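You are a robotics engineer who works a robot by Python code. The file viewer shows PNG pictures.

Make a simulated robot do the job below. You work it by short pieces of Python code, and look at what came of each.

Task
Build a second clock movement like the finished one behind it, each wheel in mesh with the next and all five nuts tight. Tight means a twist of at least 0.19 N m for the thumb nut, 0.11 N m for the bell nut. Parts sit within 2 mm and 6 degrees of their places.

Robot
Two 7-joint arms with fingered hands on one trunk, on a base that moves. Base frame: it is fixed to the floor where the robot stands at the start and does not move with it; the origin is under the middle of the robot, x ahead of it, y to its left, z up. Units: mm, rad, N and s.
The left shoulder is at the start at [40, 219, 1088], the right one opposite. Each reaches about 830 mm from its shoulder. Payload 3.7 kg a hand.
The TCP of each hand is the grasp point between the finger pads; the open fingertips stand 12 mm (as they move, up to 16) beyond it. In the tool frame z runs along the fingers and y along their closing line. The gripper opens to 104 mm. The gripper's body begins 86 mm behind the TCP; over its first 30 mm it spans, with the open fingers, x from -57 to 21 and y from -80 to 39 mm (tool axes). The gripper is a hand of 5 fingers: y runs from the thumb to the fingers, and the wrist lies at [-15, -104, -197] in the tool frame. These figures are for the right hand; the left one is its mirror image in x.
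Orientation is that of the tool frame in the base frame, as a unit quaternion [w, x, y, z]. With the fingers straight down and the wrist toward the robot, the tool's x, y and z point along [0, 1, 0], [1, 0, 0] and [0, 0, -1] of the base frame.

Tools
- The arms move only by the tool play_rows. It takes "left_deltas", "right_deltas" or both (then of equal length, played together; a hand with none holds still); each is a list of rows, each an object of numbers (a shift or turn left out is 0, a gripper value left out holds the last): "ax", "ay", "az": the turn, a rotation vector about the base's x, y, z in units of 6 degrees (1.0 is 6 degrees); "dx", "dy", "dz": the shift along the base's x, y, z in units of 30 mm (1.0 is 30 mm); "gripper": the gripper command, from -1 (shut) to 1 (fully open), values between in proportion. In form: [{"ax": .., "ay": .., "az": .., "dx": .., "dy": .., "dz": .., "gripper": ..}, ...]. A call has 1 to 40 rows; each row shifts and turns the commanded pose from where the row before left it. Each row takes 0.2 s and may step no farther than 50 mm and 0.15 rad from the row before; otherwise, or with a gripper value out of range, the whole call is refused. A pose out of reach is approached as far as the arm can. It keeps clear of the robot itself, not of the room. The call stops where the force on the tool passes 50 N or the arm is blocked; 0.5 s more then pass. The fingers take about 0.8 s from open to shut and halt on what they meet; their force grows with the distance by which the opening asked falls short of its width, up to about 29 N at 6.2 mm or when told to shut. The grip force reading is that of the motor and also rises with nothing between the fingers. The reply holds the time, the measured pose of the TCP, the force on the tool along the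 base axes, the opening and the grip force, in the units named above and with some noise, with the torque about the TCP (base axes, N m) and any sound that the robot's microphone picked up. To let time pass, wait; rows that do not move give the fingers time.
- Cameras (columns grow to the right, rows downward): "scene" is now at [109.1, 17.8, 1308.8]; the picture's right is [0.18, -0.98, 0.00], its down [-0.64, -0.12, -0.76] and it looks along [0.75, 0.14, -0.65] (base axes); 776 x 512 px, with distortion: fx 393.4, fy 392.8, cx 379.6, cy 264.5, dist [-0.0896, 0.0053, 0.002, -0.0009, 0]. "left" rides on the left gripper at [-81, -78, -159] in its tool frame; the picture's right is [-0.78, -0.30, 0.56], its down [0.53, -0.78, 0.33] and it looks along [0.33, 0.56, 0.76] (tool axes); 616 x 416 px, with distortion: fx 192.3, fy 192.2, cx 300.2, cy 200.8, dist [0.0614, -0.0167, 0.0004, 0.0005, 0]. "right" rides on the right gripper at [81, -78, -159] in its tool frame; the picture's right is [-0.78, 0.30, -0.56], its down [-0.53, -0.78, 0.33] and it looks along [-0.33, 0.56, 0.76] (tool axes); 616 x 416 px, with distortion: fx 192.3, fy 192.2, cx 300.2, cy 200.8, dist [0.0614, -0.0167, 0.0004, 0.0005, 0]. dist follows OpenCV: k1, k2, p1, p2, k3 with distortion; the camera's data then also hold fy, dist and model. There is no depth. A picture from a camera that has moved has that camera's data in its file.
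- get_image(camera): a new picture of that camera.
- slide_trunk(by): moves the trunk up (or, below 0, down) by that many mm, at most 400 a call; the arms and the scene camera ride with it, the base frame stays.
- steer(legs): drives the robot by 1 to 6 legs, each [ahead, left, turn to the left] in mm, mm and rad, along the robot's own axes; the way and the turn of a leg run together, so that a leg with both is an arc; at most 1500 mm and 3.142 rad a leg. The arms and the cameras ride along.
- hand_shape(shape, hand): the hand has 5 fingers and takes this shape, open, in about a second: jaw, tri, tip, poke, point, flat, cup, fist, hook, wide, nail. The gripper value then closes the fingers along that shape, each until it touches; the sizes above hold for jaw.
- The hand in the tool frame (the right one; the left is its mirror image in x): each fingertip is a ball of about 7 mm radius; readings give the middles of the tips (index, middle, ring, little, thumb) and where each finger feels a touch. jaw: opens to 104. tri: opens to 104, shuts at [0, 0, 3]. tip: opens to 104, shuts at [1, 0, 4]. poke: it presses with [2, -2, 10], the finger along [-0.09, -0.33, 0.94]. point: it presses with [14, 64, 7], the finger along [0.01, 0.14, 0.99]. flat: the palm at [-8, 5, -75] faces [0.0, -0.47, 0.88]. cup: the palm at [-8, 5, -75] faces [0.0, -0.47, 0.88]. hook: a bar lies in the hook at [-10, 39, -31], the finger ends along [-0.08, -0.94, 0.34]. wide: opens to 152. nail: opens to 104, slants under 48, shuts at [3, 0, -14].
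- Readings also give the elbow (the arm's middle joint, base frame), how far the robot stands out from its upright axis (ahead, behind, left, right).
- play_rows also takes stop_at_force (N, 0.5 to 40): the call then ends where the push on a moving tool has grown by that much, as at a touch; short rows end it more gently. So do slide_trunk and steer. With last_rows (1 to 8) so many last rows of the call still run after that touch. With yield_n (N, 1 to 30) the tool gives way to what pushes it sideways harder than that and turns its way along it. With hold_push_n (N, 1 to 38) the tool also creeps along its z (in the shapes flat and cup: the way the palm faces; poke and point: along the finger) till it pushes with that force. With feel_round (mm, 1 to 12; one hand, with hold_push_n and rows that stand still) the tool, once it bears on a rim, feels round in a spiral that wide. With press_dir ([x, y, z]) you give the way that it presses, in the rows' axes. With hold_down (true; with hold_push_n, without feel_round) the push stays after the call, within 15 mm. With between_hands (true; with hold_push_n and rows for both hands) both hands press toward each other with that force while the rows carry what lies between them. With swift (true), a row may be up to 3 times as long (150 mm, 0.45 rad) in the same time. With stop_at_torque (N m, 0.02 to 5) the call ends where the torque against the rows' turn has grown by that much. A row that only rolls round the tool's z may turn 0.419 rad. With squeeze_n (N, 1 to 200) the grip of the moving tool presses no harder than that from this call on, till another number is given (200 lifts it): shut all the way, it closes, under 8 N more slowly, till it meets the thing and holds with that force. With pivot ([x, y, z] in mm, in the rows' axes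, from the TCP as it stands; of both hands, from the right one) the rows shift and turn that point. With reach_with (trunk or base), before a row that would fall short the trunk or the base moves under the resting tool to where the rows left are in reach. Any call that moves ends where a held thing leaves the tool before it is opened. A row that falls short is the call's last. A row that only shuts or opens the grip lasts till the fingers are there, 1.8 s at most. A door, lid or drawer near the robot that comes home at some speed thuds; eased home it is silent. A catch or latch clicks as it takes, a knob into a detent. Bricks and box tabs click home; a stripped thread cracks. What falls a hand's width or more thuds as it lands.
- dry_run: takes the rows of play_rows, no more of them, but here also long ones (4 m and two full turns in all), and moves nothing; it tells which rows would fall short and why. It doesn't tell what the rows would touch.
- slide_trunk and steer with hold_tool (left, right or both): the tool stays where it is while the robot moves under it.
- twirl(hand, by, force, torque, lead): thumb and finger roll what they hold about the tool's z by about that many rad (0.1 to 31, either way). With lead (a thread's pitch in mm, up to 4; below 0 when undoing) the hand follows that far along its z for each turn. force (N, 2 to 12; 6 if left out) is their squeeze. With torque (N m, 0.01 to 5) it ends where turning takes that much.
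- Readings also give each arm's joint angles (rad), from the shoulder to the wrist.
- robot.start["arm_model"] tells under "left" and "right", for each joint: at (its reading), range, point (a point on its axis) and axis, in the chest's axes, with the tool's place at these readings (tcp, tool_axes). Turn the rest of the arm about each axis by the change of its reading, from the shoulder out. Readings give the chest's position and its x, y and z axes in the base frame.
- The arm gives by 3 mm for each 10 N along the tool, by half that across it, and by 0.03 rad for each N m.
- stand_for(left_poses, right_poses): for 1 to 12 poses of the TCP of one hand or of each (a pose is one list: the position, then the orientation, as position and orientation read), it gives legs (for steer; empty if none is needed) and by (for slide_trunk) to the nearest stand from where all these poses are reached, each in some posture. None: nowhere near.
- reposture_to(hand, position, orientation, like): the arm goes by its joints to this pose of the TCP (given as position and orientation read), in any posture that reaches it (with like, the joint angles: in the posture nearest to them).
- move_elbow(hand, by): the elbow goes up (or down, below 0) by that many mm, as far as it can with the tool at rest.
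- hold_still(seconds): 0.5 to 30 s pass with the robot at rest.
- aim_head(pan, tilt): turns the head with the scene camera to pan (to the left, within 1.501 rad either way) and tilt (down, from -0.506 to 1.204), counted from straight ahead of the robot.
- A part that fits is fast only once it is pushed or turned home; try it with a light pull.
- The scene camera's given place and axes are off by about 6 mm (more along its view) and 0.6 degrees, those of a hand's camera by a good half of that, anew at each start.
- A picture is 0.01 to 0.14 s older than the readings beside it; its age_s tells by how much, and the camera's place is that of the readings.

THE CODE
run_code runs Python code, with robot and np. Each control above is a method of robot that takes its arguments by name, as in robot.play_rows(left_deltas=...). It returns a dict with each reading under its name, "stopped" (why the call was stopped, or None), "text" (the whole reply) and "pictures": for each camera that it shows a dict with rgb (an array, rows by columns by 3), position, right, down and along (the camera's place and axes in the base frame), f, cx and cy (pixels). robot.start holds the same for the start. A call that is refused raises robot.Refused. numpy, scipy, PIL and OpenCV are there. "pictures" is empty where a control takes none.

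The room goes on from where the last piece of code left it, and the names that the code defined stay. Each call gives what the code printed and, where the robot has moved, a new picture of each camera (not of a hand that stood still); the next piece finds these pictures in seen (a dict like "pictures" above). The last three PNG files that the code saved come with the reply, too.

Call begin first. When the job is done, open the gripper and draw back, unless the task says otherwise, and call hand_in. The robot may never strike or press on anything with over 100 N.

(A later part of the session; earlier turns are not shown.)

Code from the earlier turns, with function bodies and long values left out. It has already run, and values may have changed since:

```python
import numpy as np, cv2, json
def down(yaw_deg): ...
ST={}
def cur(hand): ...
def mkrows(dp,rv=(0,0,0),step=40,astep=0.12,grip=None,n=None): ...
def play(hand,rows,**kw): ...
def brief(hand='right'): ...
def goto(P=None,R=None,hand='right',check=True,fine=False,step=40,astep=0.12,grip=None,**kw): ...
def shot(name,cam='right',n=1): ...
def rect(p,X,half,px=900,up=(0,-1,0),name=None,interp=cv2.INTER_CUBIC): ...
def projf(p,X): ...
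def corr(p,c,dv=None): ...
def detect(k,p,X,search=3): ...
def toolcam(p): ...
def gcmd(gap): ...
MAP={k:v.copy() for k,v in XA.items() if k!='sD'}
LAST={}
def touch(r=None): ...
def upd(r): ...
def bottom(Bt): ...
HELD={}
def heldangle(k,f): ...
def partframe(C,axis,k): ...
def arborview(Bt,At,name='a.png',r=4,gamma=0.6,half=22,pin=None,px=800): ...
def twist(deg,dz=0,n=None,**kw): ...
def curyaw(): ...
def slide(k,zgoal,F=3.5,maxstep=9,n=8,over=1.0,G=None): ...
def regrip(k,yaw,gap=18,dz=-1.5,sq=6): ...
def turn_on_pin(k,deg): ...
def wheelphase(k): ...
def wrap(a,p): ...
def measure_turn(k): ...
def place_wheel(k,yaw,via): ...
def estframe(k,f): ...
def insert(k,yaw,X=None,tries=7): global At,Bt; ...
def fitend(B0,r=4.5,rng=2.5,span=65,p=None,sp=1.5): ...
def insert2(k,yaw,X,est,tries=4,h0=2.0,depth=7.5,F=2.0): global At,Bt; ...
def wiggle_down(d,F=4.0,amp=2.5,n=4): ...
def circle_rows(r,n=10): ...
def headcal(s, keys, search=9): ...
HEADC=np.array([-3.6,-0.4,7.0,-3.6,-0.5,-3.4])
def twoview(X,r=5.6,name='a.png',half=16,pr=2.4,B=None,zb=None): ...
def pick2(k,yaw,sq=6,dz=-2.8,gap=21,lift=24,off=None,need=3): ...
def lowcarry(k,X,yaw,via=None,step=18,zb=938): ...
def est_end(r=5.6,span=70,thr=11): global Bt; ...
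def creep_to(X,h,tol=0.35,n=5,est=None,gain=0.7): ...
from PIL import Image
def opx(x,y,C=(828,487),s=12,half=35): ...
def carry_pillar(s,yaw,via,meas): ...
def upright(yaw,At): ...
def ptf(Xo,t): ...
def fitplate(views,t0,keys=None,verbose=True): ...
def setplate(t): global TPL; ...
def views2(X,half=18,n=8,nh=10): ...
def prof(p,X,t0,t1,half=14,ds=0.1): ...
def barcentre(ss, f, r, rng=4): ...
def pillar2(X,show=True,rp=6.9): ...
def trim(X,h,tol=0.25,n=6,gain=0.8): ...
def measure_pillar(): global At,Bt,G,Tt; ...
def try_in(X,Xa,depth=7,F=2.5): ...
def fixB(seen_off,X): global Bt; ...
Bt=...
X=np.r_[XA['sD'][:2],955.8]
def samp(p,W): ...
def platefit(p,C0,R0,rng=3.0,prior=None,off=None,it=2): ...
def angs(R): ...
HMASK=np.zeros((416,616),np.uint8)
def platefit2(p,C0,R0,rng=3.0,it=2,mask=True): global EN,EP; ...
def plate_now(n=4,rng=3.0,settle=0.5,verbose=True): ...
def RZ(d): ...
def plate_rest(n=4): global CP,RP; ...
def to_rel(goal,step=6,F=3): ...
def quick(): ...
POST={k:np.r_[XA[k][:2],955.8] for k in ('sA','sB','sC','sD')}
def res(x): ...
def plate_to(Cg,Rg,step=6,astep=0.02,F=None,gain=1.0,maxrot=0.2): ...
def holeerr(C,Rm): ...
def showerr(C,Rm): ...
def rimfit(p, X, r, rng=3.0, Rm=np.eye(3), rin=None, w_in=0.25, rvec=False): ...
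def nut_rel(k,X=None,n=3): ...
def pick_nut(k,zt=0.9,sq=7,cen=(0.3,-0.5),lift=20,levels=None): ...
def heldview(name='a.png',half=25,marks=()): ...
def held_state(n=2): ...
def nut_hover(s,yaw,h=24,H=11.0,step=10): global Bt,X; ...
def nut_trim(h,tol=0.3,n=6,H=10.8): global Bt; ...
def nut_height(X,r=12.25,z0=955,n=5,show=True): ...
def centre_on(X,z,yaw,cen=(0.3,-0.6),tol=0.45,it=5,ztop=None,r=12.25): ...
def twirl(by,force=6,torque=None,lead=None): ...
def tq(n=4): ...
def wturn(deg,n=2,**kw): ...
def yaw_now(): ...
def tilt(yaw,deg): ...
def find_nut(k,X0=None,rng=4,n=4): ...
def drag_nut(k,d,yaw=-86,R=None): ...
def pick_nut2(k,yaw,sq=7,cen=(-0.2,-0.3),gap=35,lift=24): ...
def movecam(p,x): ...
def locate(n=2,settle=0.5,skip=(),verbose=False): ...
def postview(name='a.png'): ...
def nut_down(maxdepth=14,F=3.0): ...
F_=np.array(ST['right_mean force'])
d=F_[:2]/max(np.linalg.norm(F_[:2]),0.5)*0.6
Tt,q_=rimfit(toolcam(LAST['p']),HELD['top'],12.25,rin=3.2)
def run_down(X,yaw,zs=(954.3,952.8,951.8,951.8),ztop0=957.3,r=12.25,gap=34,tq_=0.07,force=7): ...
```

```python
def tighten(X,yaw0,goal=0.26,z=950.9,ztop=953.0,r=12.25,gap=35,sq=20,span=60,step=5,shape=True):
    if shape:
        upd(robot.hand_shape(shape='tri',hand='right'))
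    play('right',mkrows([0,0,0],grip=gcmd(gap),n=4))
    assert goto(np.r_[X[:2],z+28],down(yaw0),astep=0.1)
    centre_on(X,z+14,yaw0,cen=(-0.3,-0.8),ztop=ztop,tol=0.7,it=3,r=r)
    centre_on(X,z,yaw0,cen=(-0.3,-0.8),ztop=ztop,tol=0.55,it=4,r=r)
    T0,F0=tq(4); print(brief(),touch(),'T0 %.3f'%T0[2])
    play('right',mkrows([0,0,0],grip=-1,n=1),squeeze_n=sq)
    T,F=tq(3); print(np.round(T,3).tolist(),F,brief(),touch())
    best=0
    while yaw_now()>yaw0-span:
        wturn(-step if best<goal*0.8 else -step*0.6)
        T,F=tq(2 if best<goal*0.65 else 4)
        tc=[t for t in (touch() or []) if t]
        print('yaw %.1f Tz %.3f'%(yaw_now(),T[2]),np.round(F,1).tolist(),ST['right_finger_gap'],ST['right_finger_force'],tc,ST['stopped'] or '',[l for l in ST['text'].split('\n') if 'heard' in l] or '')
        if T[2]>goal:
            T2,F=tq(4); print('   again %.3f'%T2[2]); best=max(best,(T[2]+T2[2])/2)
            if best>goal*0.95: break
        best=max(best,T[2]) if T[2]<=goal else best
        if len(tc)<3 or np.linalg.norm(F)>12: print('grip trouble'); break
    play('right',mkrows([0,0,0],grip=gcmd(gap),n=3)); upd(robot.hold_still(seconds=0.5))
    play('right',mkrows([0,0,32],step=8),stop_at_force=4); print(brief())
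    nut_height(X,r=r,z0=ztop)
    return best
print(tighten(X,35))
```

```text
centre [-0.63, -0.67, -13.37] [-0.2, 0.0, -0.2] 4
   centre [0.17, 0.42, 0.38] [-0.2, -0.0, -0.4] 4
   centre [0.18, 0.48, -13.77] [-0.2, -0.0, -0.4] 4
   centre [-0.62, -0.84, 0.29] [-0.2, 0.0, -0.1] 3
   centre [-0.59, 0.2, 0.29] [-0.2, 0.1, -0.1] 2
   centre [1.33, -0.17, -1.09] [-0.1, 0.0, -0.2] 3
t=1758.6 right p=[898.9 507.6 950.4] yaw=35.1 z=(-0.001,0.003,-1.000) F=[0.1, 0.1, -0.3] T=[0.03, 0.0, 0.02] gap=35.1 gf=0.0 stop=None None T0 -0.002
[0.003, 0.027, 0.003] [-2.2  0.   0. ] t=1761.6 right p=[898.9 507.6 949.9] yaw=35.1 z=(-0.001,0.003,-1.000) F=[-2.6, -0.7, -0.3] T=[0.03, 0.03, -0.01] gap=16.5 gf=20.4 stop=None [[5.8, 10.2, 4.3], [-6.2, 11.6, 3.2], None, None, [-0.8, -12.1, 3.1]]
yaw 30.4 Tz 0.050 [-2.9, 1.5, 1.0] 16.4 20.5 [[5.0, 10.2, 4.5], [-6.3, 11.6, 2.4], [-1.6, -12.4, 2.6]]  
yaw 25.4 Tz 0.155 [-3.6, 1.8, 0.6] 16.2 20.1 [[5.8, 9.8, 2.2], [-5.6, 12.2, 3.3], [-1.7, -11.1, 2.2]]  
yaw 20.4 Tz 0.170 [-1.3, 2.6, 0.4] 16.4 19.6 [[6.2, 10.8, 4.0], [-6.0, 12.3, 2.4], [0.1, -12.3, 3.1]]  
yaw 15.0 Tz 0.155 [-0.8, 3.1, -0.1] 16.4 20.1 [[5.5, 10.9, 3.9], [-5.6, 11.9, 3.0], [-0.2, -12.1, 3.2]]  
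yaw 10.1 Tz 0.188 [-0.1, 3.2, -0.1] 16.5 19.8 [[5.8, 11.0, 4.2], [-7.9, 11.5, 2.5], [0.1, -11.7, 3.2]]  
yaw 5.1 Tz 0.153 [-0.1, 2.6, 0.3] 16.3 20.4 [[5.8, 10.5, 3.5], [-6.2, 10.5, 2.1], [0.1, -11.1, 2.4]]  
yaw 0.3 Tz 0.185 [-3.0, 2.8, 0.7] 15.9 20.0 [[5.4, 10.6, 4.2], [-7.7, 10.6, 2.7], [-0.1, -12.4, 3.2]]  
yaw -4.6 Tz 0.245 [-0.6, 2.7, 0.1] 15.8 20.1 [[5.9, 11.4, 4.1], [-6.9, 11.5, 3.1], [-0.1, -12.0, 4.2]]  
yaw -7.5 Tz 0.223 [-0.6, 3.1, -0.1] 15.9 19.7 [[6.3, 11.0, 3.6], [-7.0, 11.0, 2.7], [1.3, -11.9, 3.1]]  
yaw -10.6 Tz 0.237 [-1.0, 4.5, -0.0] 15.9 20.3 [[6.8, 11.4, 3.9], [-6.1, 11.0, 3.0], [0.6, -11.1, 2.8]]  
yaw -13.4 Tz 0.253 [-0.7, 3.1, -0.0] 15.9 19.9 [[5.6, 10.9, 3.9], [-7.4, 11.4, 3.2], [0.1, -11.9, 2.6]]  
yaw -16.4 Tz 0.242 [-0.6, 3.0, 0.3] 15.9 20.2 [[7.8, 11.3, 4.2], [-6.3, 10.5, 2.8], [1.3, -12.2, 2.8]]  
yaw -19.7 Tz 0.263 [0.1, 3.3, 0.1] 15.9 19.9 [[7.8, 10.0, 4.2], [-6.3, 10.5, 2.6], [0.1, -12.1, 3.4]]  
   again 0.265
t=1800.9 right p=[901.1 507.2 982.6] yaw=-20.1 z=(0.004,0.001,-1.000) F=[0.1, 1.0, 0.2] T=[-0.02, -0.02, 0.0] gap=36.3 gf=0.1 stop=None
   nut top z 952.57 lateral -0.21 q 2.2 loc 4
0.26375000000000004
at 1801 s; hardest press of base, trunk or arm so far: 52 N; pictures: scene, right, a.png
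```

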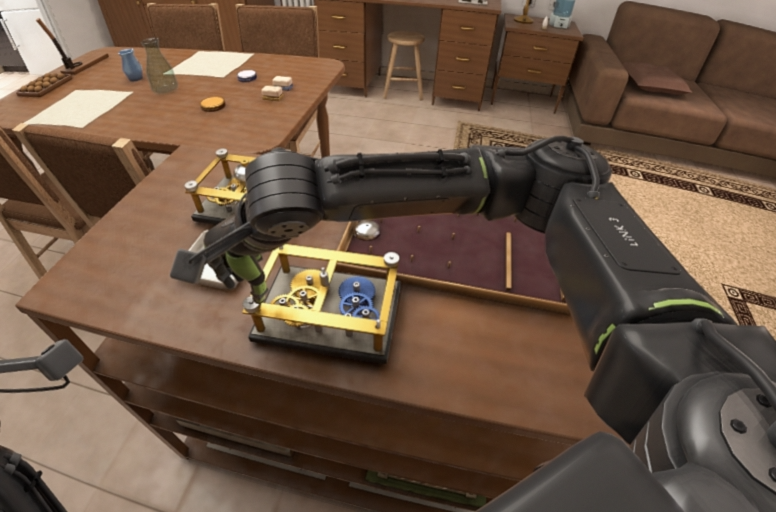

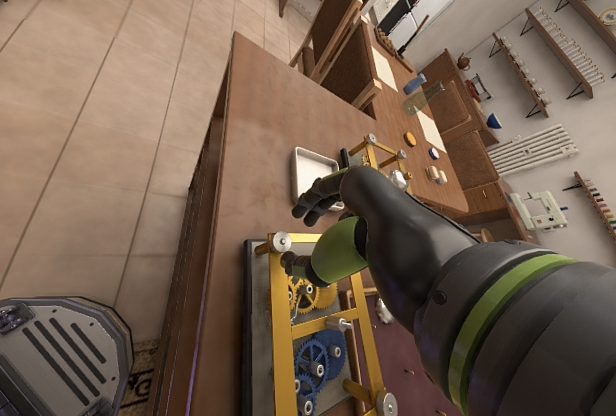

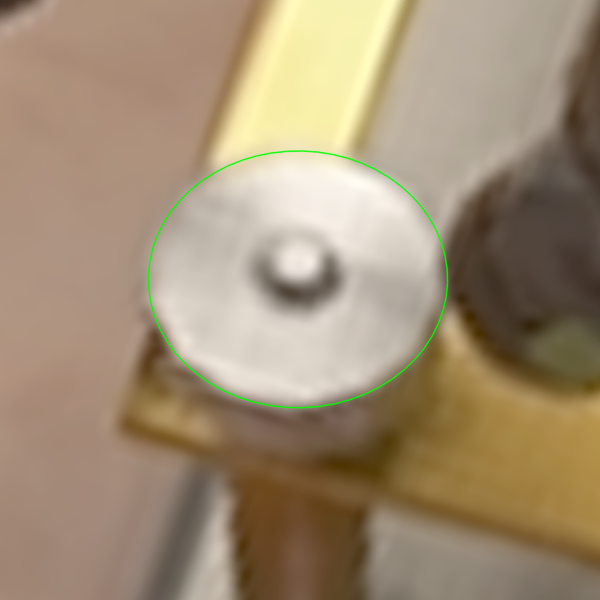

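```python
ok=goto([860,470,1005],down(-20),step=20) and goto([700,250,1005],down(-60),astep=0.12) and goto([560,80,960],down(-86),astep=0.12)
assert ok
MAP['N3'][2]=879.0; 
print(pick_nut2('N3',-86))
locate(n=4); Tt,q_=rimfit(toolcam(LAST['p']),HELD['top'],12.25,rin=3.2)
heldview(marks=[(Tt,12.3),(Tt+[0,0,11],12.3)])
```

```text
N3 [542.8, 41.3, 879.0] 2.48 loc ['NB']
   nut in tool [0.79, 0.6, 40.98] q 2.26 loc 1 z 920.0 read 919.0
   nut in tool [-1.3, -1.28, 14.07] q 2.3 loc 1 z 893.1 read 891.7
   nut in tool [0.51, -0.92, 12.45] q 2.41 loc 1 z 891.4 read 890.8
   nut in tool [0.08, -0.15, 14.62] q 2.4 loc 1 z 893.6 read 893.0
   nut in tool [0.07, -0.08, 14.61] q 2.4 loc 1 z 893.6 read 892.9
   nut in tool [-1.28, -0.57, 0.85] q 2.5 loc 1 z 879.8 read 880.5
   nut in tool [0.01, 0.16, 2.58] q 2.36 loc 1 z 881.6 read 881.0
t=1818.9 right p=[543.   41.5 877.3] yaw=-86.0 z=(-0.000,0.006,-1.000) F=[0.0, -0.6, 0.5] T=[-0.01, 0.0, 0.02] gap=35.8 gf=0.0 stop=stopped in row 9 (right hand): the force on the tool changed by as much as was asked; the commanded pose now lies on the row's line, as far along as the tool got [[12.8, 25.3, 12.8], None, None, None, None]
   nut in tool [0.32, -0.14, -1.63] q 2.36 loc 1 z 877.4 read 877.3
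t=1822.2 right p=[541.8  40.9 876.6] yaw=-86.0 z=(-0.002,0.004,-1.000) F=[0.3, -0.2, 3.2] T=[-0.06, -0.02, 0.0] gap=14.5 gf=6.9 stop=None [[7.0, 10.8, 7.2], [-6.7, 9.7, 3.8], None, None, [-0.3, -12.3, 4.2]]
   nut in tool [-0.49, -0.74, -1.12] q 2.29 loc 1 z 877.9 read 876.6
  t 1824.8 top [-0.5, -0.8, -1.1] 2.1 gap 14.4 gf 7.2 [[7.2, 9.5, 4.4], [-7.1, 9.6, 3.8], [-0.5, -12.5, 3.7]] [[8.6, 13.9, 3.9], [-9.3, 15.2, 3.5], [-0.2, -17.6, 3.2]] None
True
at 1825 s; hardest press of base, trunk or arm so far: 52 N; pictures: scene, right, a.png
```

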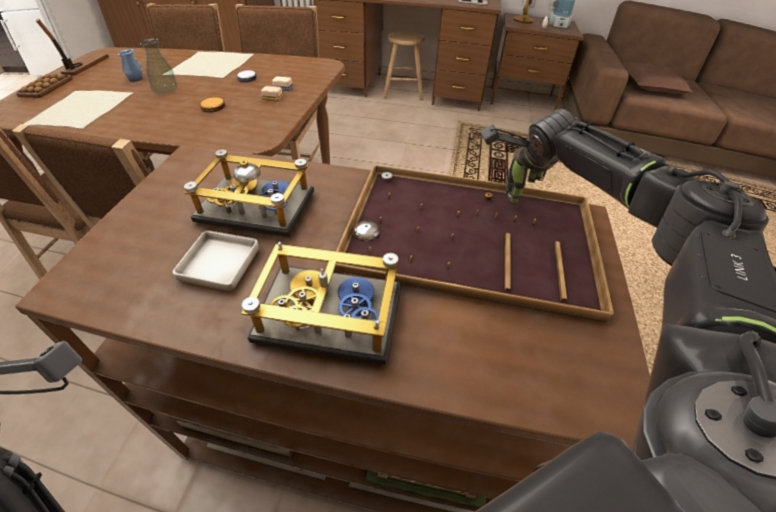

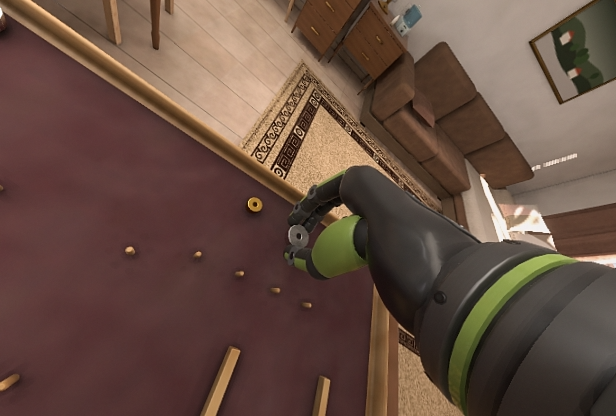

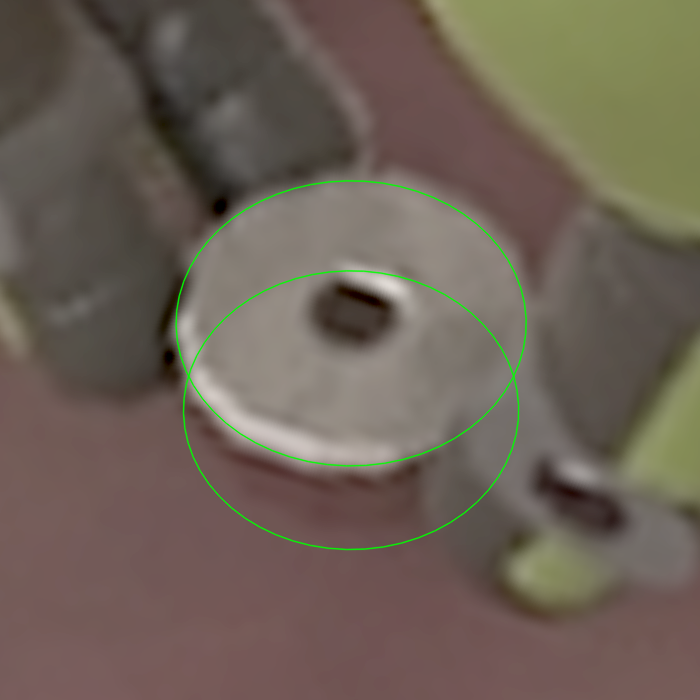

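```python
ok=goto([590,240,905],down(-45),step=12,astep=0.05); held_state()
ok=ok and goto([610,380,905],down(20),step=12,astep=0.07); held_state()
ok=ok and goto([625,410,992],down(35),step=12,astep=0.05); held_state()
assert ok
nut_hover('sD',35)
```

```text
t 1829.3 top [-0.5, -0.7, -1.1] 2.1 gap 14.4 gf 6.8 [[6.6, 9.7, 4.9], [-7.6, 10.6, 3.7], [1.3, -13.1, 3.5]] [[8.8, 14.4, 4.9], [-9.3, 15.2, 3.5], [-0.2, -17.6, 3.2]] None
  t 1833.2 top [-1.4, -0.8, -1.1] 2.3 gap 15.0 gf 7.1 [[6.1, 8.9, 3.8], [-7.3, 9.9, 3.4], [-0.2, -13.4, 1.9]] [[9.1, 13.5, 3.9], [-8.9, 13.7, 2.8], [-0.2, -18.7, 2.7]] None
  t 1835.3 top [-1.6, -0.6, -1.1] 2.3 gap 15.4 gf 7.2 [[6.4, 9.6, 4.6], [-7.7, 10.1, 3.0], [-0.3, -12.4, 1.7]] [[9.1, 13.5, 3.9], [-8.8, 14.8, 2.6], [-0.2, -18.7, 2.7]] None
loc [715.8 485.1 987.5] read [716.1 483.9 987.1] cam [716.4 485.1 988.3] n 1 rms 0.05
top [-1.5 -0.5 -1.1] 1.85 [[5.7, 9.1, 4.1], [-7.5, 10.0, 4.4], None, None, [-0.1, -13.2, 3.0]] ['a_G3']
at 1839 s; hardest press of base, trunk or arm so far: 52 N; pictures: scene, right, a.png
```

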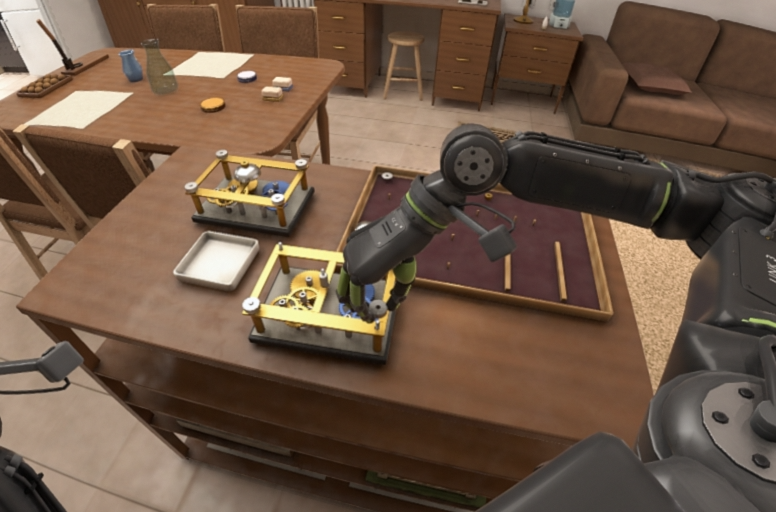

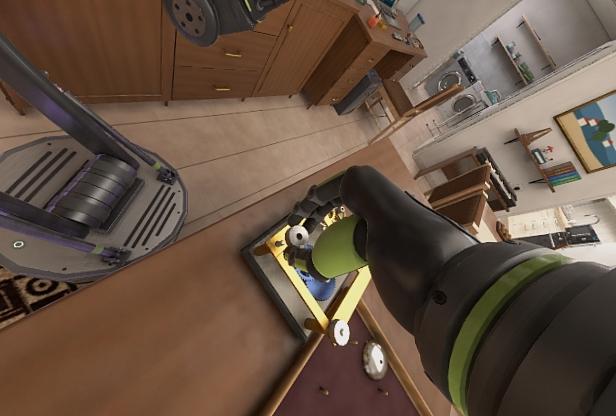

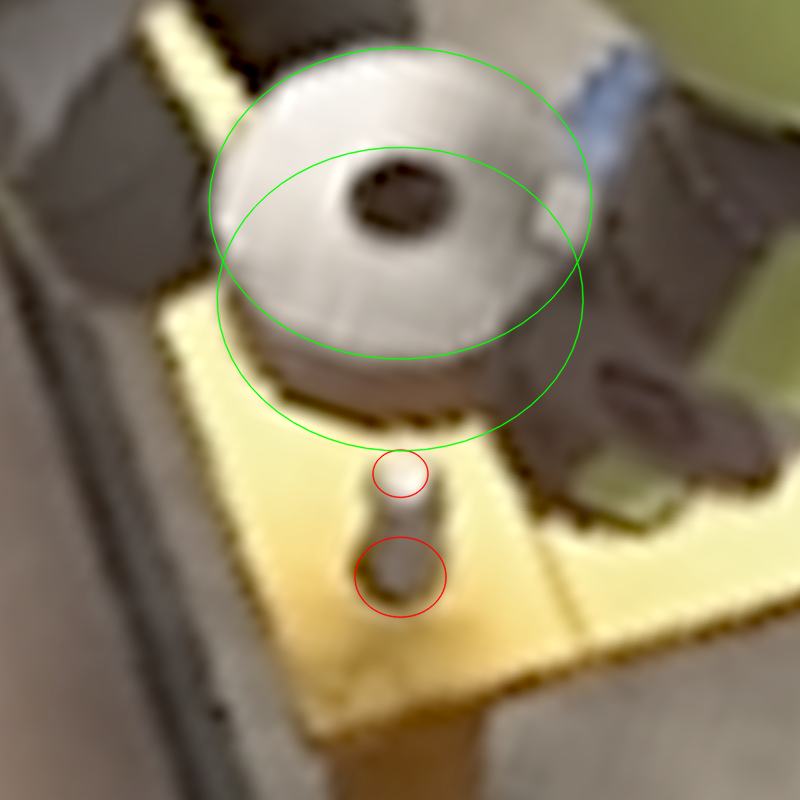

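```python
detect_old=detect
def detect(k,p,X,search=3):
    if k.startswith('r_'):
        uv=np.ravel(projf(p,X))
        d_=X-p['position']
        if d_@p['along']<0.35*np.linalg.norm(d_) or not(22<uv[0]<594 and 22<uv[1]<394) or HMASK[int(uv[1]),int(uv[0])]: return None
        Xd,q_=rimfit(p,X,12.25,rng=max(search,3))
        return np.ravel(projf(p,Xd)),(0.93 if q_>1.9 else 0.3),Xd
    return detect_old(k,p,X,search)
MAP['r_C']=np.r_[POST['sC'][:2],953.0]; MAP['r_B']=np.r_[POST['sB'][:2],952.8]
print(detect('r_C',LAST['p'],MAP['r_C']))
locate(n=5,verbose=True); print(list(LAST['ob']),bottom(Bt)-X); postview('b.png')
nut_trim(2.0,tol=0.45)
print(nut_down())
Tt,q_=rimfit(toolcam(LAST['p']),HELD['top'],12.25,rin=3.2); print(Tt)
heldview(marks=[(Tt,12.3)])
```

```text
(array([341.5, 332.1]), 0.93, array([731.9, 357.8, 953. ]))
Traceback (most recent call last):
  File "code219", line 12, in <module>
    locate(n=5,verbose=True); print(list(LAST['ob']),bottom(Bt)-X); postview('b.png')
    ~~~~~~^^^^^^^^^^^^^^^^^^
  File "code212", line 8, in locate
    out=locate_old(n,settle,skip,verbose)
  File "code36", line 10, in locate
    uv,sc_,W=detect(k,p,X,2.2)
    ^^^^^^^^
TypeError: cannot unpack non-iterable NoneType object
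at 1839 s; hardest press of base, trunk or arm so far: 52 N; pictures: scene
```

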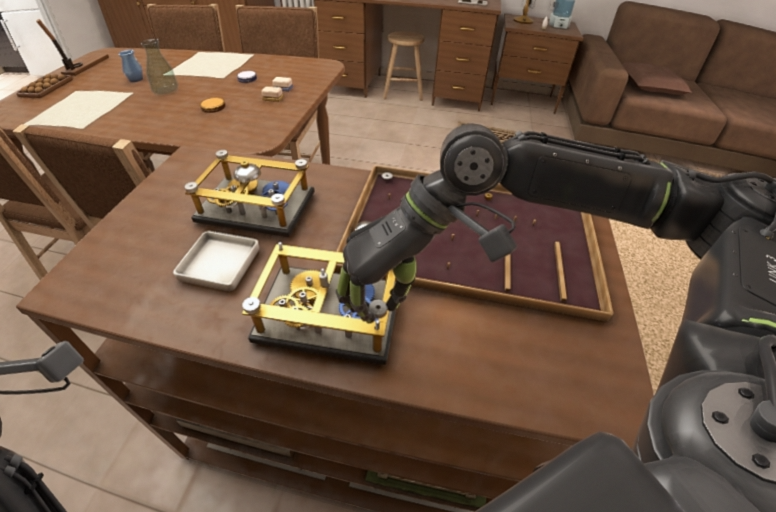

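```python
def detect(k,p,X,search=3):
    if k.startswith('r_'):
        uv=np.ravel(projf(p,X))
        d_=X-p['position']
        if d_@p['along']<0.35*np.linalg.norm(d_) or not(22<uv[0]<594 and 22<uv[1]<394) or HMASK[int(uv[1]),int(uv[0])]: return uv,0.0,X
        Xd,q_=rimfit(p,X,12.25,rng=max(search,3))
        return np.ravel(projf(p,Xd)),(0.93 if q_>1.9 else 0.3),Xd
    return detect_old(k,p,X,search)
MAP['r_C']=np.array([731.9,357.8,953.]); MAP.pop('r_B')
locate(n=5,verbose=True); print(list(LAST['ob']),bottom(Bt)-X); postview('b.png')
nut_trim(2.0,tol=0.45)
print(nut_down())
Tt,q_=rimfit(toolcam(LAST['p']),HELD['top'],12.25,rin=3.2); print(Tt)
heldview(marks=[(Tt,12.3)])
```

```text
loc [715.7 485.1 987.6] read [716.  483.8 987.1] cam [716.3 484.9 988.3] n 2 rms 0.07
['a_G3', 'r_C'] [ 0.9 -0.2 21.9]
   trim [0.66, -0.57, 20.1] [-1.7, -0.9, -1.1] 1.6 2
   trim [0.57, -1.47, -0.92] [-2.2, -0.8, -1.1] 1.6 1
   trim [-0.57, 0.14, 0.7] [-2.1, -0.8, -1.1] 1.6 1
   trim [-0.78, 0.56, -0.09] [-2.2, -0.8, -1.1] 1.7 1
   trim [1.24, -0.64, -0.3] [-2.1, -0.8, -1.1] 1.6 1
   trim [0.8, -0.34, -0.05] [-2.1, -0.8, -1.1] 1.7 1
t=1849.8 right p=[713.3 485.9 964.6] yaw=35.0 z=(0.001,0.002,-1.000) F=[-0.6, 0.7, -0.7] T=[0.01, 0.0, 0.02] gap=14.4 gf=6.5 stop=stopped in row 7 (right hand): the force on the tool changed by as much as was asked; the commanded pose now lies on the row's line, as far along as the tool got
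    [-0.4  0.7  0.1]
False
[-1.3 -0.6 -1.1]
at 1850 s; hardest press of base, trunk or arm so far: 52 N; pictures: scene, right, b.png, a.png
```

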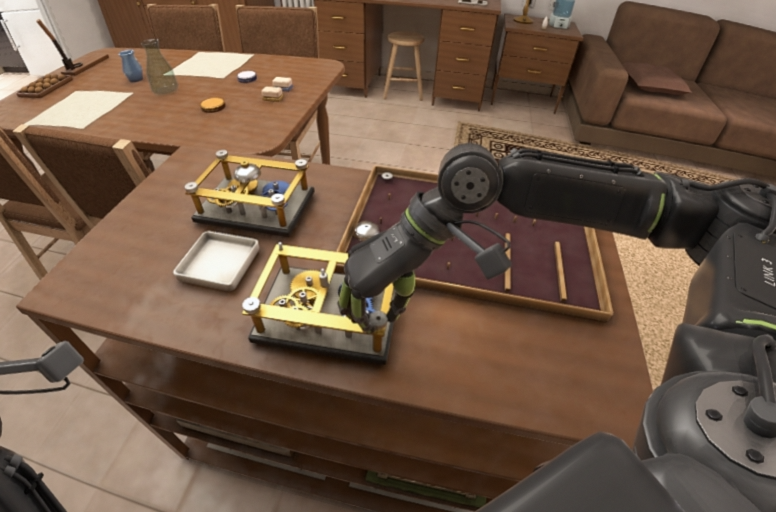

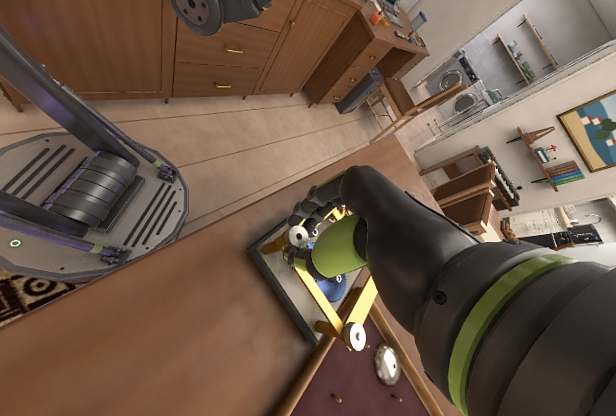

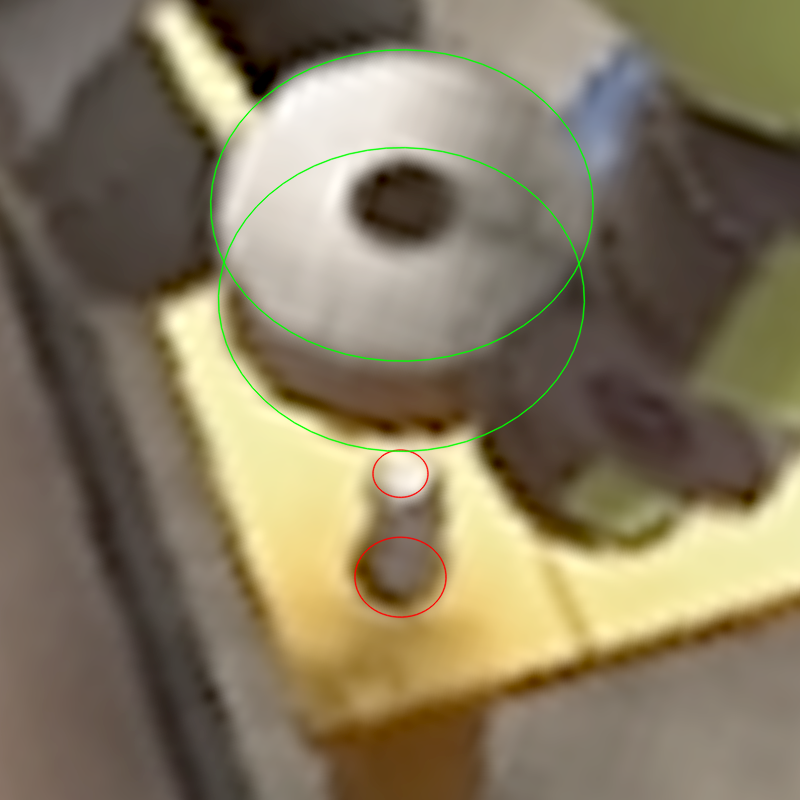

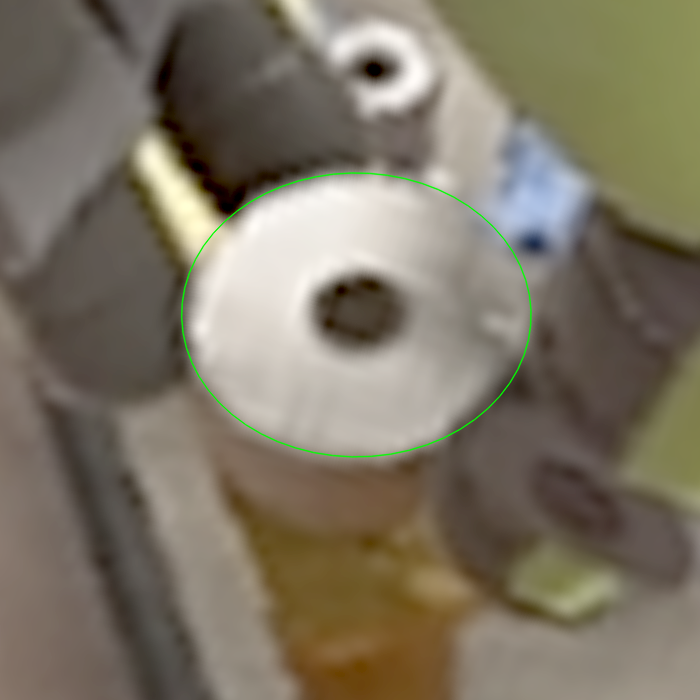

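```python
play('right',mkrows([0.6,-1.2,2.0],n=2))
nut_trim(2.0,tol=0.4,n=5)
ps=corr(shot('tmp2','scene',8),np.zeros(6),HEADC)
v=rect(ps,X+[0,0,0],28,700,up=(0,0,1)); Image.fromarray(v['rgb']).save('b.png'); print(v['right'])
print(nut_down())
Tt,q_=rimfit(toolcam(LAST['p']),HELD['top'],12.25,rin=3.2); print(Tt)
heldview(marks=[(Tt,12.3)])
```

```text
trim [0.01, 0.13, -0.21] [-1.6, -0.6, -1.1] 1.7 1
[-1.  -0.3  0. ]
t=1853.4 right p=[714.  484.2 960.5] yaw=35.0 z=(0.003,0.001,-1.000) F=[2.4, -0.2, 0.9] T=[-0.03, 0.0, 0.01] gap=14.5 gf=4.7 stop=None
    [-0.6  0.2 -5.2]
    [ 0.2  0.8 -9.4] [1.09, -1.74, -0.44] False [[6.3, 8.0, 3.6], [-7.2, 11.4, 4.3], [0.1, -13.2, 3.7]]
    [  0.6  -0.4 -10.7] [1.63, -0.17, -0.49] True [[6.0, 9.2, 5.2], [-6.1, 11.4, 4.0], [-0.5, -13.3, 2.9]]
True
[-1.8 -0.7 -1.1]
at 1861 s; hardest press of base, trunk or arm so far: 52 N; pictures: scene, right, b.png, a.png
```

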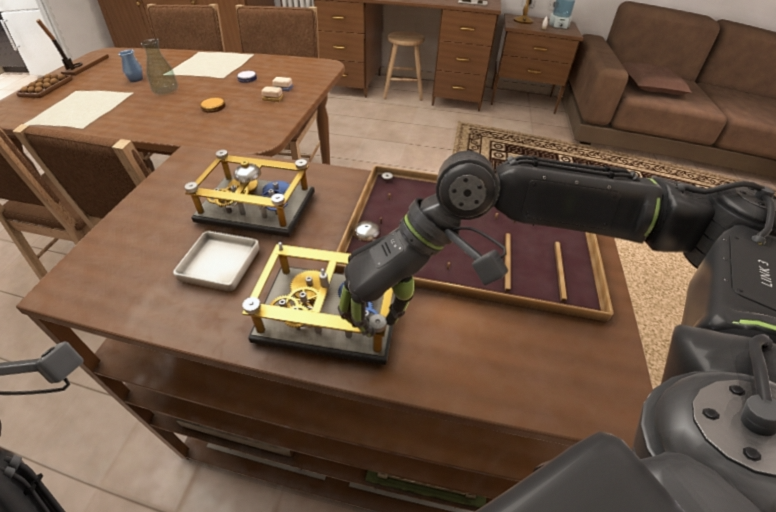

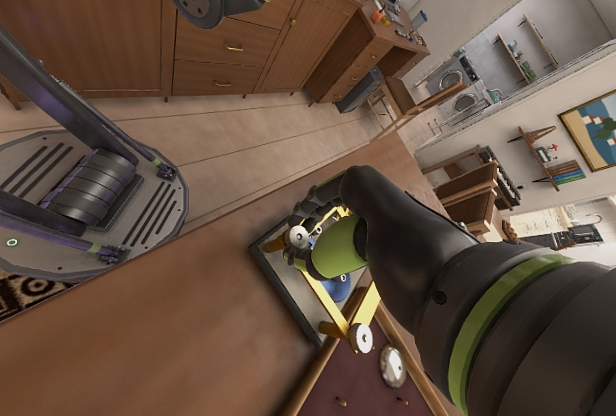

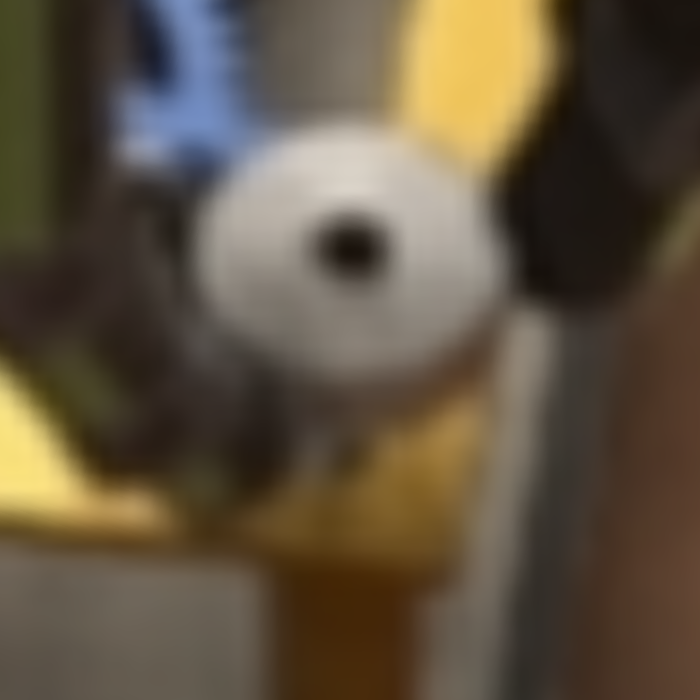

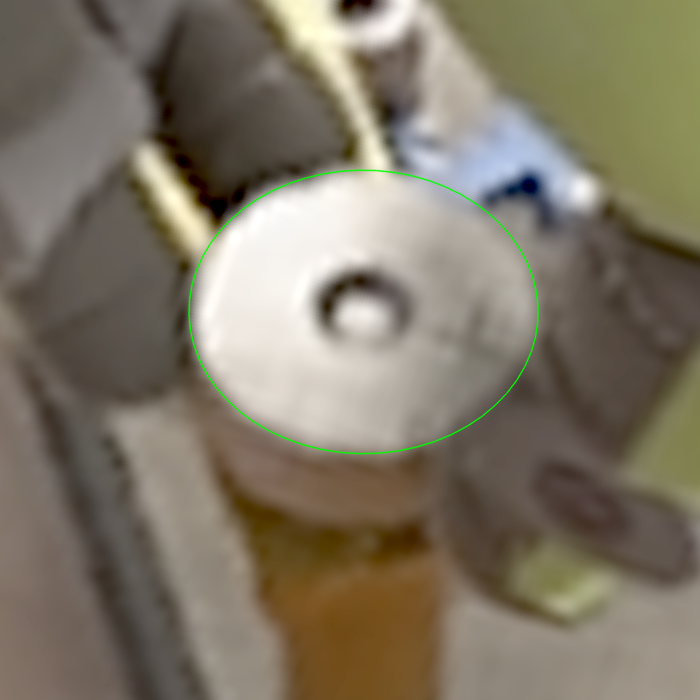

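```python
run_down(X,35)
```

```text
nut top z 957.55 lateral 0.07 q 1.9 loc 2
   centre [0.09, -1.37, -26.29] [-0.2, -0.1, 0.1] 2
   centre [1.28, -0.73, 1.45] [-0.2, 0.0, 0.1] 1
   centre [-0.85, 0.89, 1.62] [-0.1, 0.1, 0.1] 1
   centre [1.1, -0.61, -1.53] [-0.2, -0.0, 0.1] 1
   centre [-0.77, 0.47, 0.18] [-0.2, 0.0, 0.1] 1
time: 1896.0 | right_position: [715.2, 483.9, 954.6] | right_ft_force: [0.4, -0.1, 0.9] | right_ft_torque: [-0.01, 0.04, -0.02] | right_finger_gap: 25.8 | right_finger_force: 0.2 | right_fingertips: [[5.3, 20.0, 4.9], [-8.1, -3.0, -51.0], [-25.2, -5.5, -59.0], [-37.1, -6.8, -65.1], [-4.5, -21.8, 2.6]] | fingers rolled: 6.301 | strokes: 9
time: 1919.5 | right_position: [715.8, 483.4, 952.5] | right_ft_force: [0.0, 0.6, 0.1] | right_ft_torque: [0.0, 0.02, -0.02] | right_finger_gap: 23.8 | right_finger_force: 0.0 | right_fingertips: [[6.4, 20.5, 5.8], [-9.4, -2.2, -49.4], [-26.3, -6.1, -58.6], [-36.0, -7.0, -63.6], [-4.7, -21.9, 3.1]] | fingers rolled: 6.388 | strokes: 10
time: 1941.1 | right_position: [714.8, 482.2, 951.7] | right_ft_force: [1.2, -0.3, 0.3] | right_ft_torque: [-0.02, -0.01, 0.03] | right_finger_gap: 27.8 | right_finger_force: 0.1 | right_fingertips: [[4.0, 20.7, 3.3], [-8.0, -1.7, -53.0], [-25.3, -6.3, -58.7], [-36.5, -6.9, -65.0], [-3.5, -22.4, 2.7]] | fingers rolled: 6.091 | strokes: 9 | stopped: the twist at the wrist rose to the torque asked for
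t=1943.4 right p=[715.2 480.4 978.8] yaw=35.0 z=(0.001,0.002,-1.000) F=[-0.7, -0.6, 0.5] T=[0.01, 0.02, 0.0] gap=33.4 gf=0.1 stop=None
   nut top z 952.77 lateral 0.47 q 1.9 loc 2
at 1944 s; hardest press of base, trunk or arm so far: 52 N; pictures: scene, right, a.png
```

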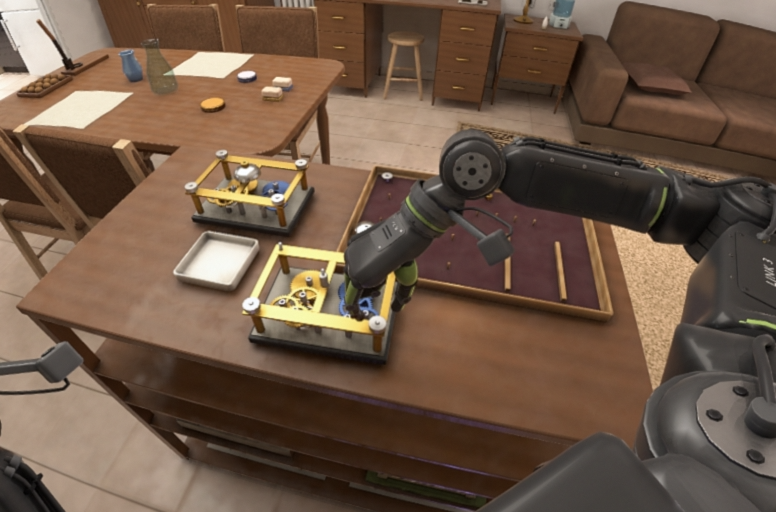

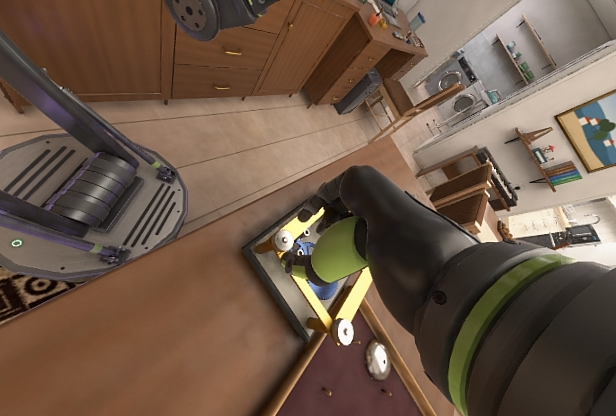

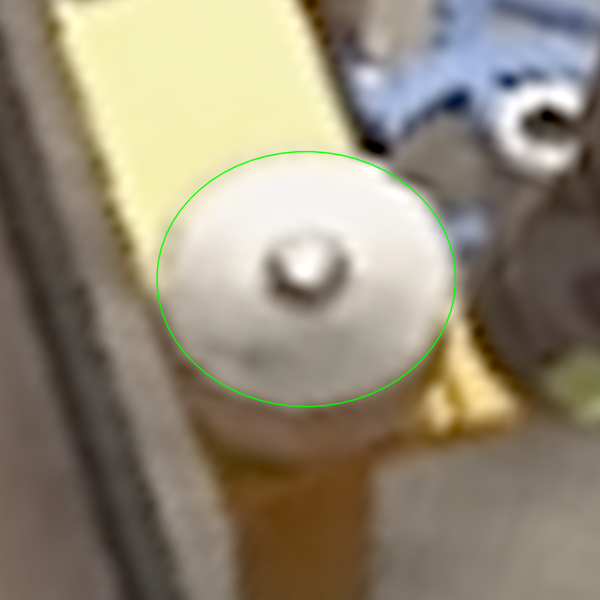

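```python
print(tighten(X,66,span=64,z=950.9,ztop=952.8))
```

```text
centre [0.56, -3.95, -15.47] [0.1, 0.1, 0.2] 2
   centre [0.4, 0.44, 0.65] [0.2, 0.0, 0.2] 1
   centre [0.32, 0.49, -13.46] [0.2, 0.0, 0.2] 1
   centre [0.46, 0.55, 0.33] [0.1, 0.1, 0.1] 2
t=1954.9 right p=[714.3 482.  950. ] yaw=65.9 z=(0.001,-0.004,-1.000) F=[0.0, -0.8, -0.8] T=[0.01, 0.0, -0.01] gap=34.1 gf=0.0 stop=None None T0 -0.005
[-0.003, 0.007, 0.037] [-1.7 -0.9  0.1] t=1958.7 right p=[714.2 481.8 949.7] yaw=66.0 z=(0.001,-0.004,-1.000) F=[-2.8, -1.3, -0.6] T=[-0.01, 0.02, 0.04] gap=17.1 gf=19.6 stop=None [[6.7, 10.8, 3.1], [-7.0, 10.8, 3.6], None, None, [-0.1, -10.8, 1.6]]
yaw 61.4 Tz 0.105 [-5.9, -1.5, -0.2] 17.1 20.1 [[5.7, 10.7, 2.7], [-8.3, 10.5, 2.6], [-0.3, -12.2, 2.5]]  
yaw 56.2 Tz 0.085 [-4.8, -2.4, 0.0] 15.9 19.6 [[8.5, 9.7, 3.7], [-6.0, 10.8, 3.9], [-0.3, -12.0, 3.0]]  
yaw 51.4 Tz 0.130 [-3.7, -3.3, 0.1] 15.8 19.6 [[7.2, 9.3, 2.7], [-5.8, 11.5, 4.1], [-0.2, -13.4, 3.5]]  
yaw 46.5 Tz 0.150 [-3.3, -2.0, 0.2] 16.2 20.0 [[6.0, 10.5, 4.2], [-5.3, 10.2, 2.7], [1.3, -12.8, 2.9]]  
yaw 41.3 Tz 0.185 [-3.7, -2.1, -0.2] 15.9 20.4 [[5.8, 10.2, 2.9], [-5.8, 10.5, 3.5], [0.1, -14.0, 3.4]]  
yaw 36.4 Tz 0.180 [-4.3, -2.2, 0.0] 15.7 19.9 [[5.9, 10.4, 4.2], [-6.3, 11.0, 3.2], [0.2, -13.4, 2.2]]  
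yaw 31.2 Tz 0.225 [-4.4, -2.2, -0.0] 15.3 20.4 [[5.4, 10.4, 4.2], [-5.9, 10.0, 3.8], [0.3, -13.3, 3.0]]  
yaw 28.3 Tz 0.208 [-4.3, -2.3, 0.1] 15.3 20.0 [[5.8, 9.9, 3.9], [-5.9, 9.6, 3.4], [1.0, -13.3, 3.0]]  
yaw 25.2 Tz 0.185 [-4.1, -3.6, -0.1] 15.1 19.8 [[5.7, 9.2, 3.8], [-6.7, 10.1, 4.1], [0.9, -12.8, 3.1]]  
yaw 22.4 Tz 0.198 [-6.6, -2.6, -0.0] 14.6 19.8 [[5.3, 10.2, 3.7], [-6.7, 10.7, 4.4], [1.4, -12.6, 3.7]]  
yaw 19.1 Tz 0.217 [-5.5, -2.5, -0.0] 15.3 20.4 [[7.2, 10.2, 2.8], [-6.4, 9.5, 4.3], [-0.3, -12.8, 3.3]]  
yaw 16.1 Tz 0.140 [-5.6, -1.9, 0.1] 14.7 19.6 [[5.8, 9.2, 3.3], [-7.2, 11.1, 3.4], [1.8, -12.6, 2.6]]  
yaw 13.1 Tz 0.053 [-5.9, 0.2, -0.2] 15.5 20.3 [[6.6, 8.7, 3.8], [-7.2, 10.5, 4.0], [0.8, -11.7, 2.8]]  
yaw 10.1 Tz 0.075 [-5.6, 1.2, -0.0] 15.4 20.2 [[5.0, 9.2, 2.2], [-6.7, 11.2, 4.0], [-0.9, -12.2, 2.9]]  
yaw 7.2 Tz 0.138 [-6.2, 3.1, 0.2] 15.4 20.0 [[4.5, 9.7, 3.1], [-8.0, 11.4, 4.0], [-1.3, -11.9, 3.2]]  
yaw 4.5 Tz 0.200 [-6.2, 1.4, 0.1] 15.5 19.9 [[5.0, 8.9, 3.0], [-8.1, 11.1, 3.4], [-1.1, -11.7, 3.1]]  
yaw 1.3 Tz 0.137 [-5.2, 4.3, -0.0] 15.0 20.6 [[5.4, 7.3, 3.0], [-9.2, 12.0, 4.2], [-0.4, -11.2, 2.4]]  
t=2005.7 right p=[715.3 482.5 981.1] yaw=1.1 z=(0.003,-0.006,-1.000) F=[-1.0, -0.3, 0.1] T=[-0.01, 0.02, -0.02] gap=37.2 gf=0.2 stop=None
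   nut top z 953.15 lateral -0.24 q 2.2 loc 4
0.22499999999999998
at 2006 s; hardest press of base, trunk or arm so far: 52 N; pictures: scene, right, a.png
```

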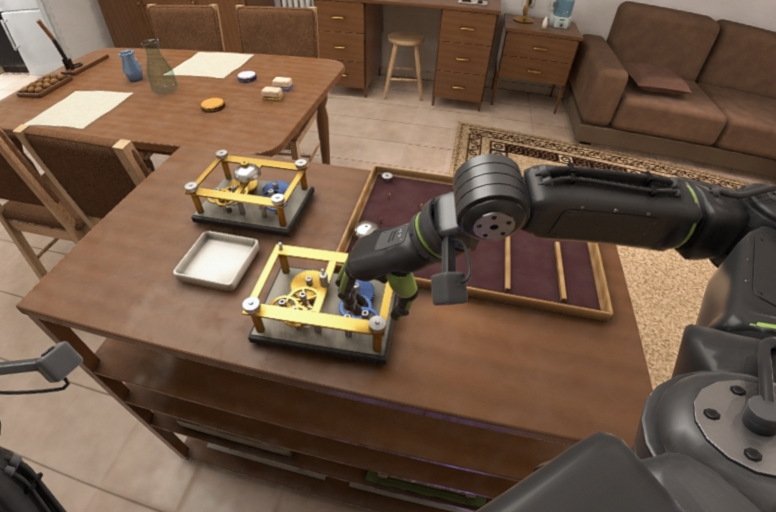

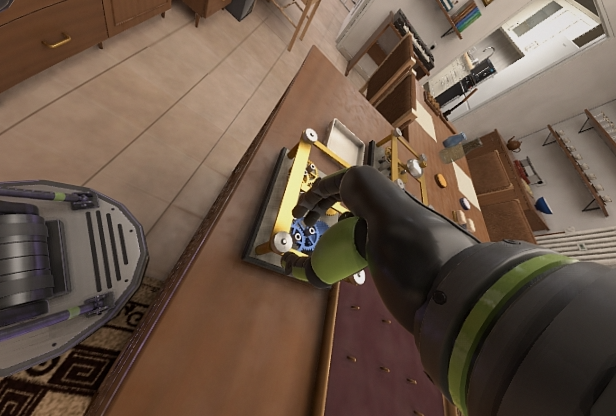

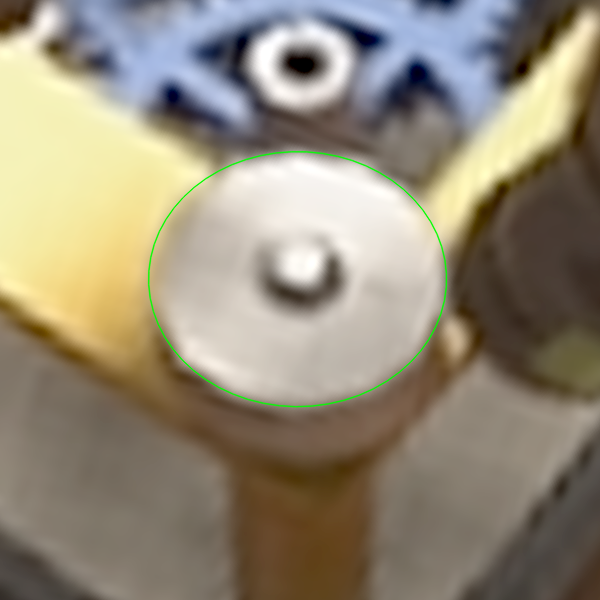

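```python
print({k:v for k,v in ST.items() if 'hear' in k or 'sound' in k})
print(tighten(X,55,span=45,z=951.2,ztop=953.0,sq=27,shape=False))
print({k:v for k,v in ST.items() if 'hear' in k or 'sound' in k})
```

```text
{'heard': 'thud'}
   centre [-1.21, -0.96, -16.1] [0.1, -0.2, 0.3] 2
   centre [-1.01, -0.49, 2.43] [0.1, -0.2, 0.3] 1
   centre [0.26, -0.12, -1.22] [0.1, -0.2, 0.2] 1
   centre [0.07, 0.61, -14.51] [0.1, -0.2, 0.3] 1
   centre [0.24, 0.15, -0.03] [0.1, -0.2, 0.3] 1
t=2017.7 right p=[714.9 483.1 950.6] yaw=54.7 z=(-0.003,-0.003,-1.000) F=[-0.3, 0.7, 0.5] T=[0.01, 0.0, 0.01] gap=37.2 gf=0.0 stop=None None T0 0.025
[0.01, 0.023, 0.04] [-1.5 -2.5  0.1] t=2020.7 right p=[714.5 482.9 950.2] yaw=54.8 z=(-0.004,-0.005,-1.000) F=[-1.6, -3.1, -0.9] T=[0.02, 0.01, 0.05] gap=14.9 gf=26.6 stop=None [[7.9, 10.1, 3.2], [-6.6, 10.3, 4.2], None, None, [0.5, -11.8, 3.0]]
yaw 50.1 Tz 0.105 [-3.3, -2.1, -0.2] 14.7 27.1 [[6.4, 10.7, 3.1], [-7.3, 10.5, 4.1], [-1.3, -11.9, 3.0]]  
yaw 45.3 Tz 0.175 [-2.1, -2.6, -0.0] 14.6 26.9 [[7.4, 9.9, 2.7], [-6.8, 12.4, 3.8], [-1.2, -12.3, 3.2]]  
yaw 40.2 Tz 0.217 [-0.0, -2.5, -0.0] 14.4 26.9 [[6.7, 11.4, 3.9], [-8.2, 11.7, 2.9], [-0.3, -11.5, 2.7]]  
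yaw 37.2 Tz 0.237 [1.4, -3.8, 0.2] 13.7 26.9 [[5.4, 10.9, 4.0], [-6.0, 11.0, 4.4], [1.9, -12.3, 3.7]]  
yaw 33.9 Tz 0.160 [2.3, -3.2, 0.0] 13.2 27.1 [[6.1, 10.7, 4.7], [-5.8, 11.3, 4.6], [1.1, -12.2, 2.6]]  
yaw 31.1 Tz 0.237 [-1.3, -1.7, -0.2] 14.3 27.0 [[6.8, 10.5, 3.7], [-7.8, 11.3, 3.0], [0.2, -11.6, 2.5]]  
yaw 28.0 Tz 0.177 [0.6, -3.2, -0.0] 13.5 26.9 [[8.9, 10.3, 3.0], [-6.8, 10.7, 3.4], [0.9, -11.5, 2.9]]  
yaw 24.8 Tz 0.065 [11.6, 4.1, 0.0] 1.8 27.1 [[-5.7, 4.3, 5.5]]  
grip trouble
t=2046.6 right p=[716.  483.3 983.9] yaw=24.7 z=(0.000,0.000,-1.000) F=[-0.2, 0.6, 0.7] T=[-0.02, -0.02, -0.01] gap=36.4 gf=0.0 stop=None
   nut top z 952.93 lateral -0.00 q 2.1 loc 4
0.2375
{'heard': 'thud'}
at 2047 s; hardest press of base, trunk or arm so far: 52 N; pictures: scene, right, a.png
```

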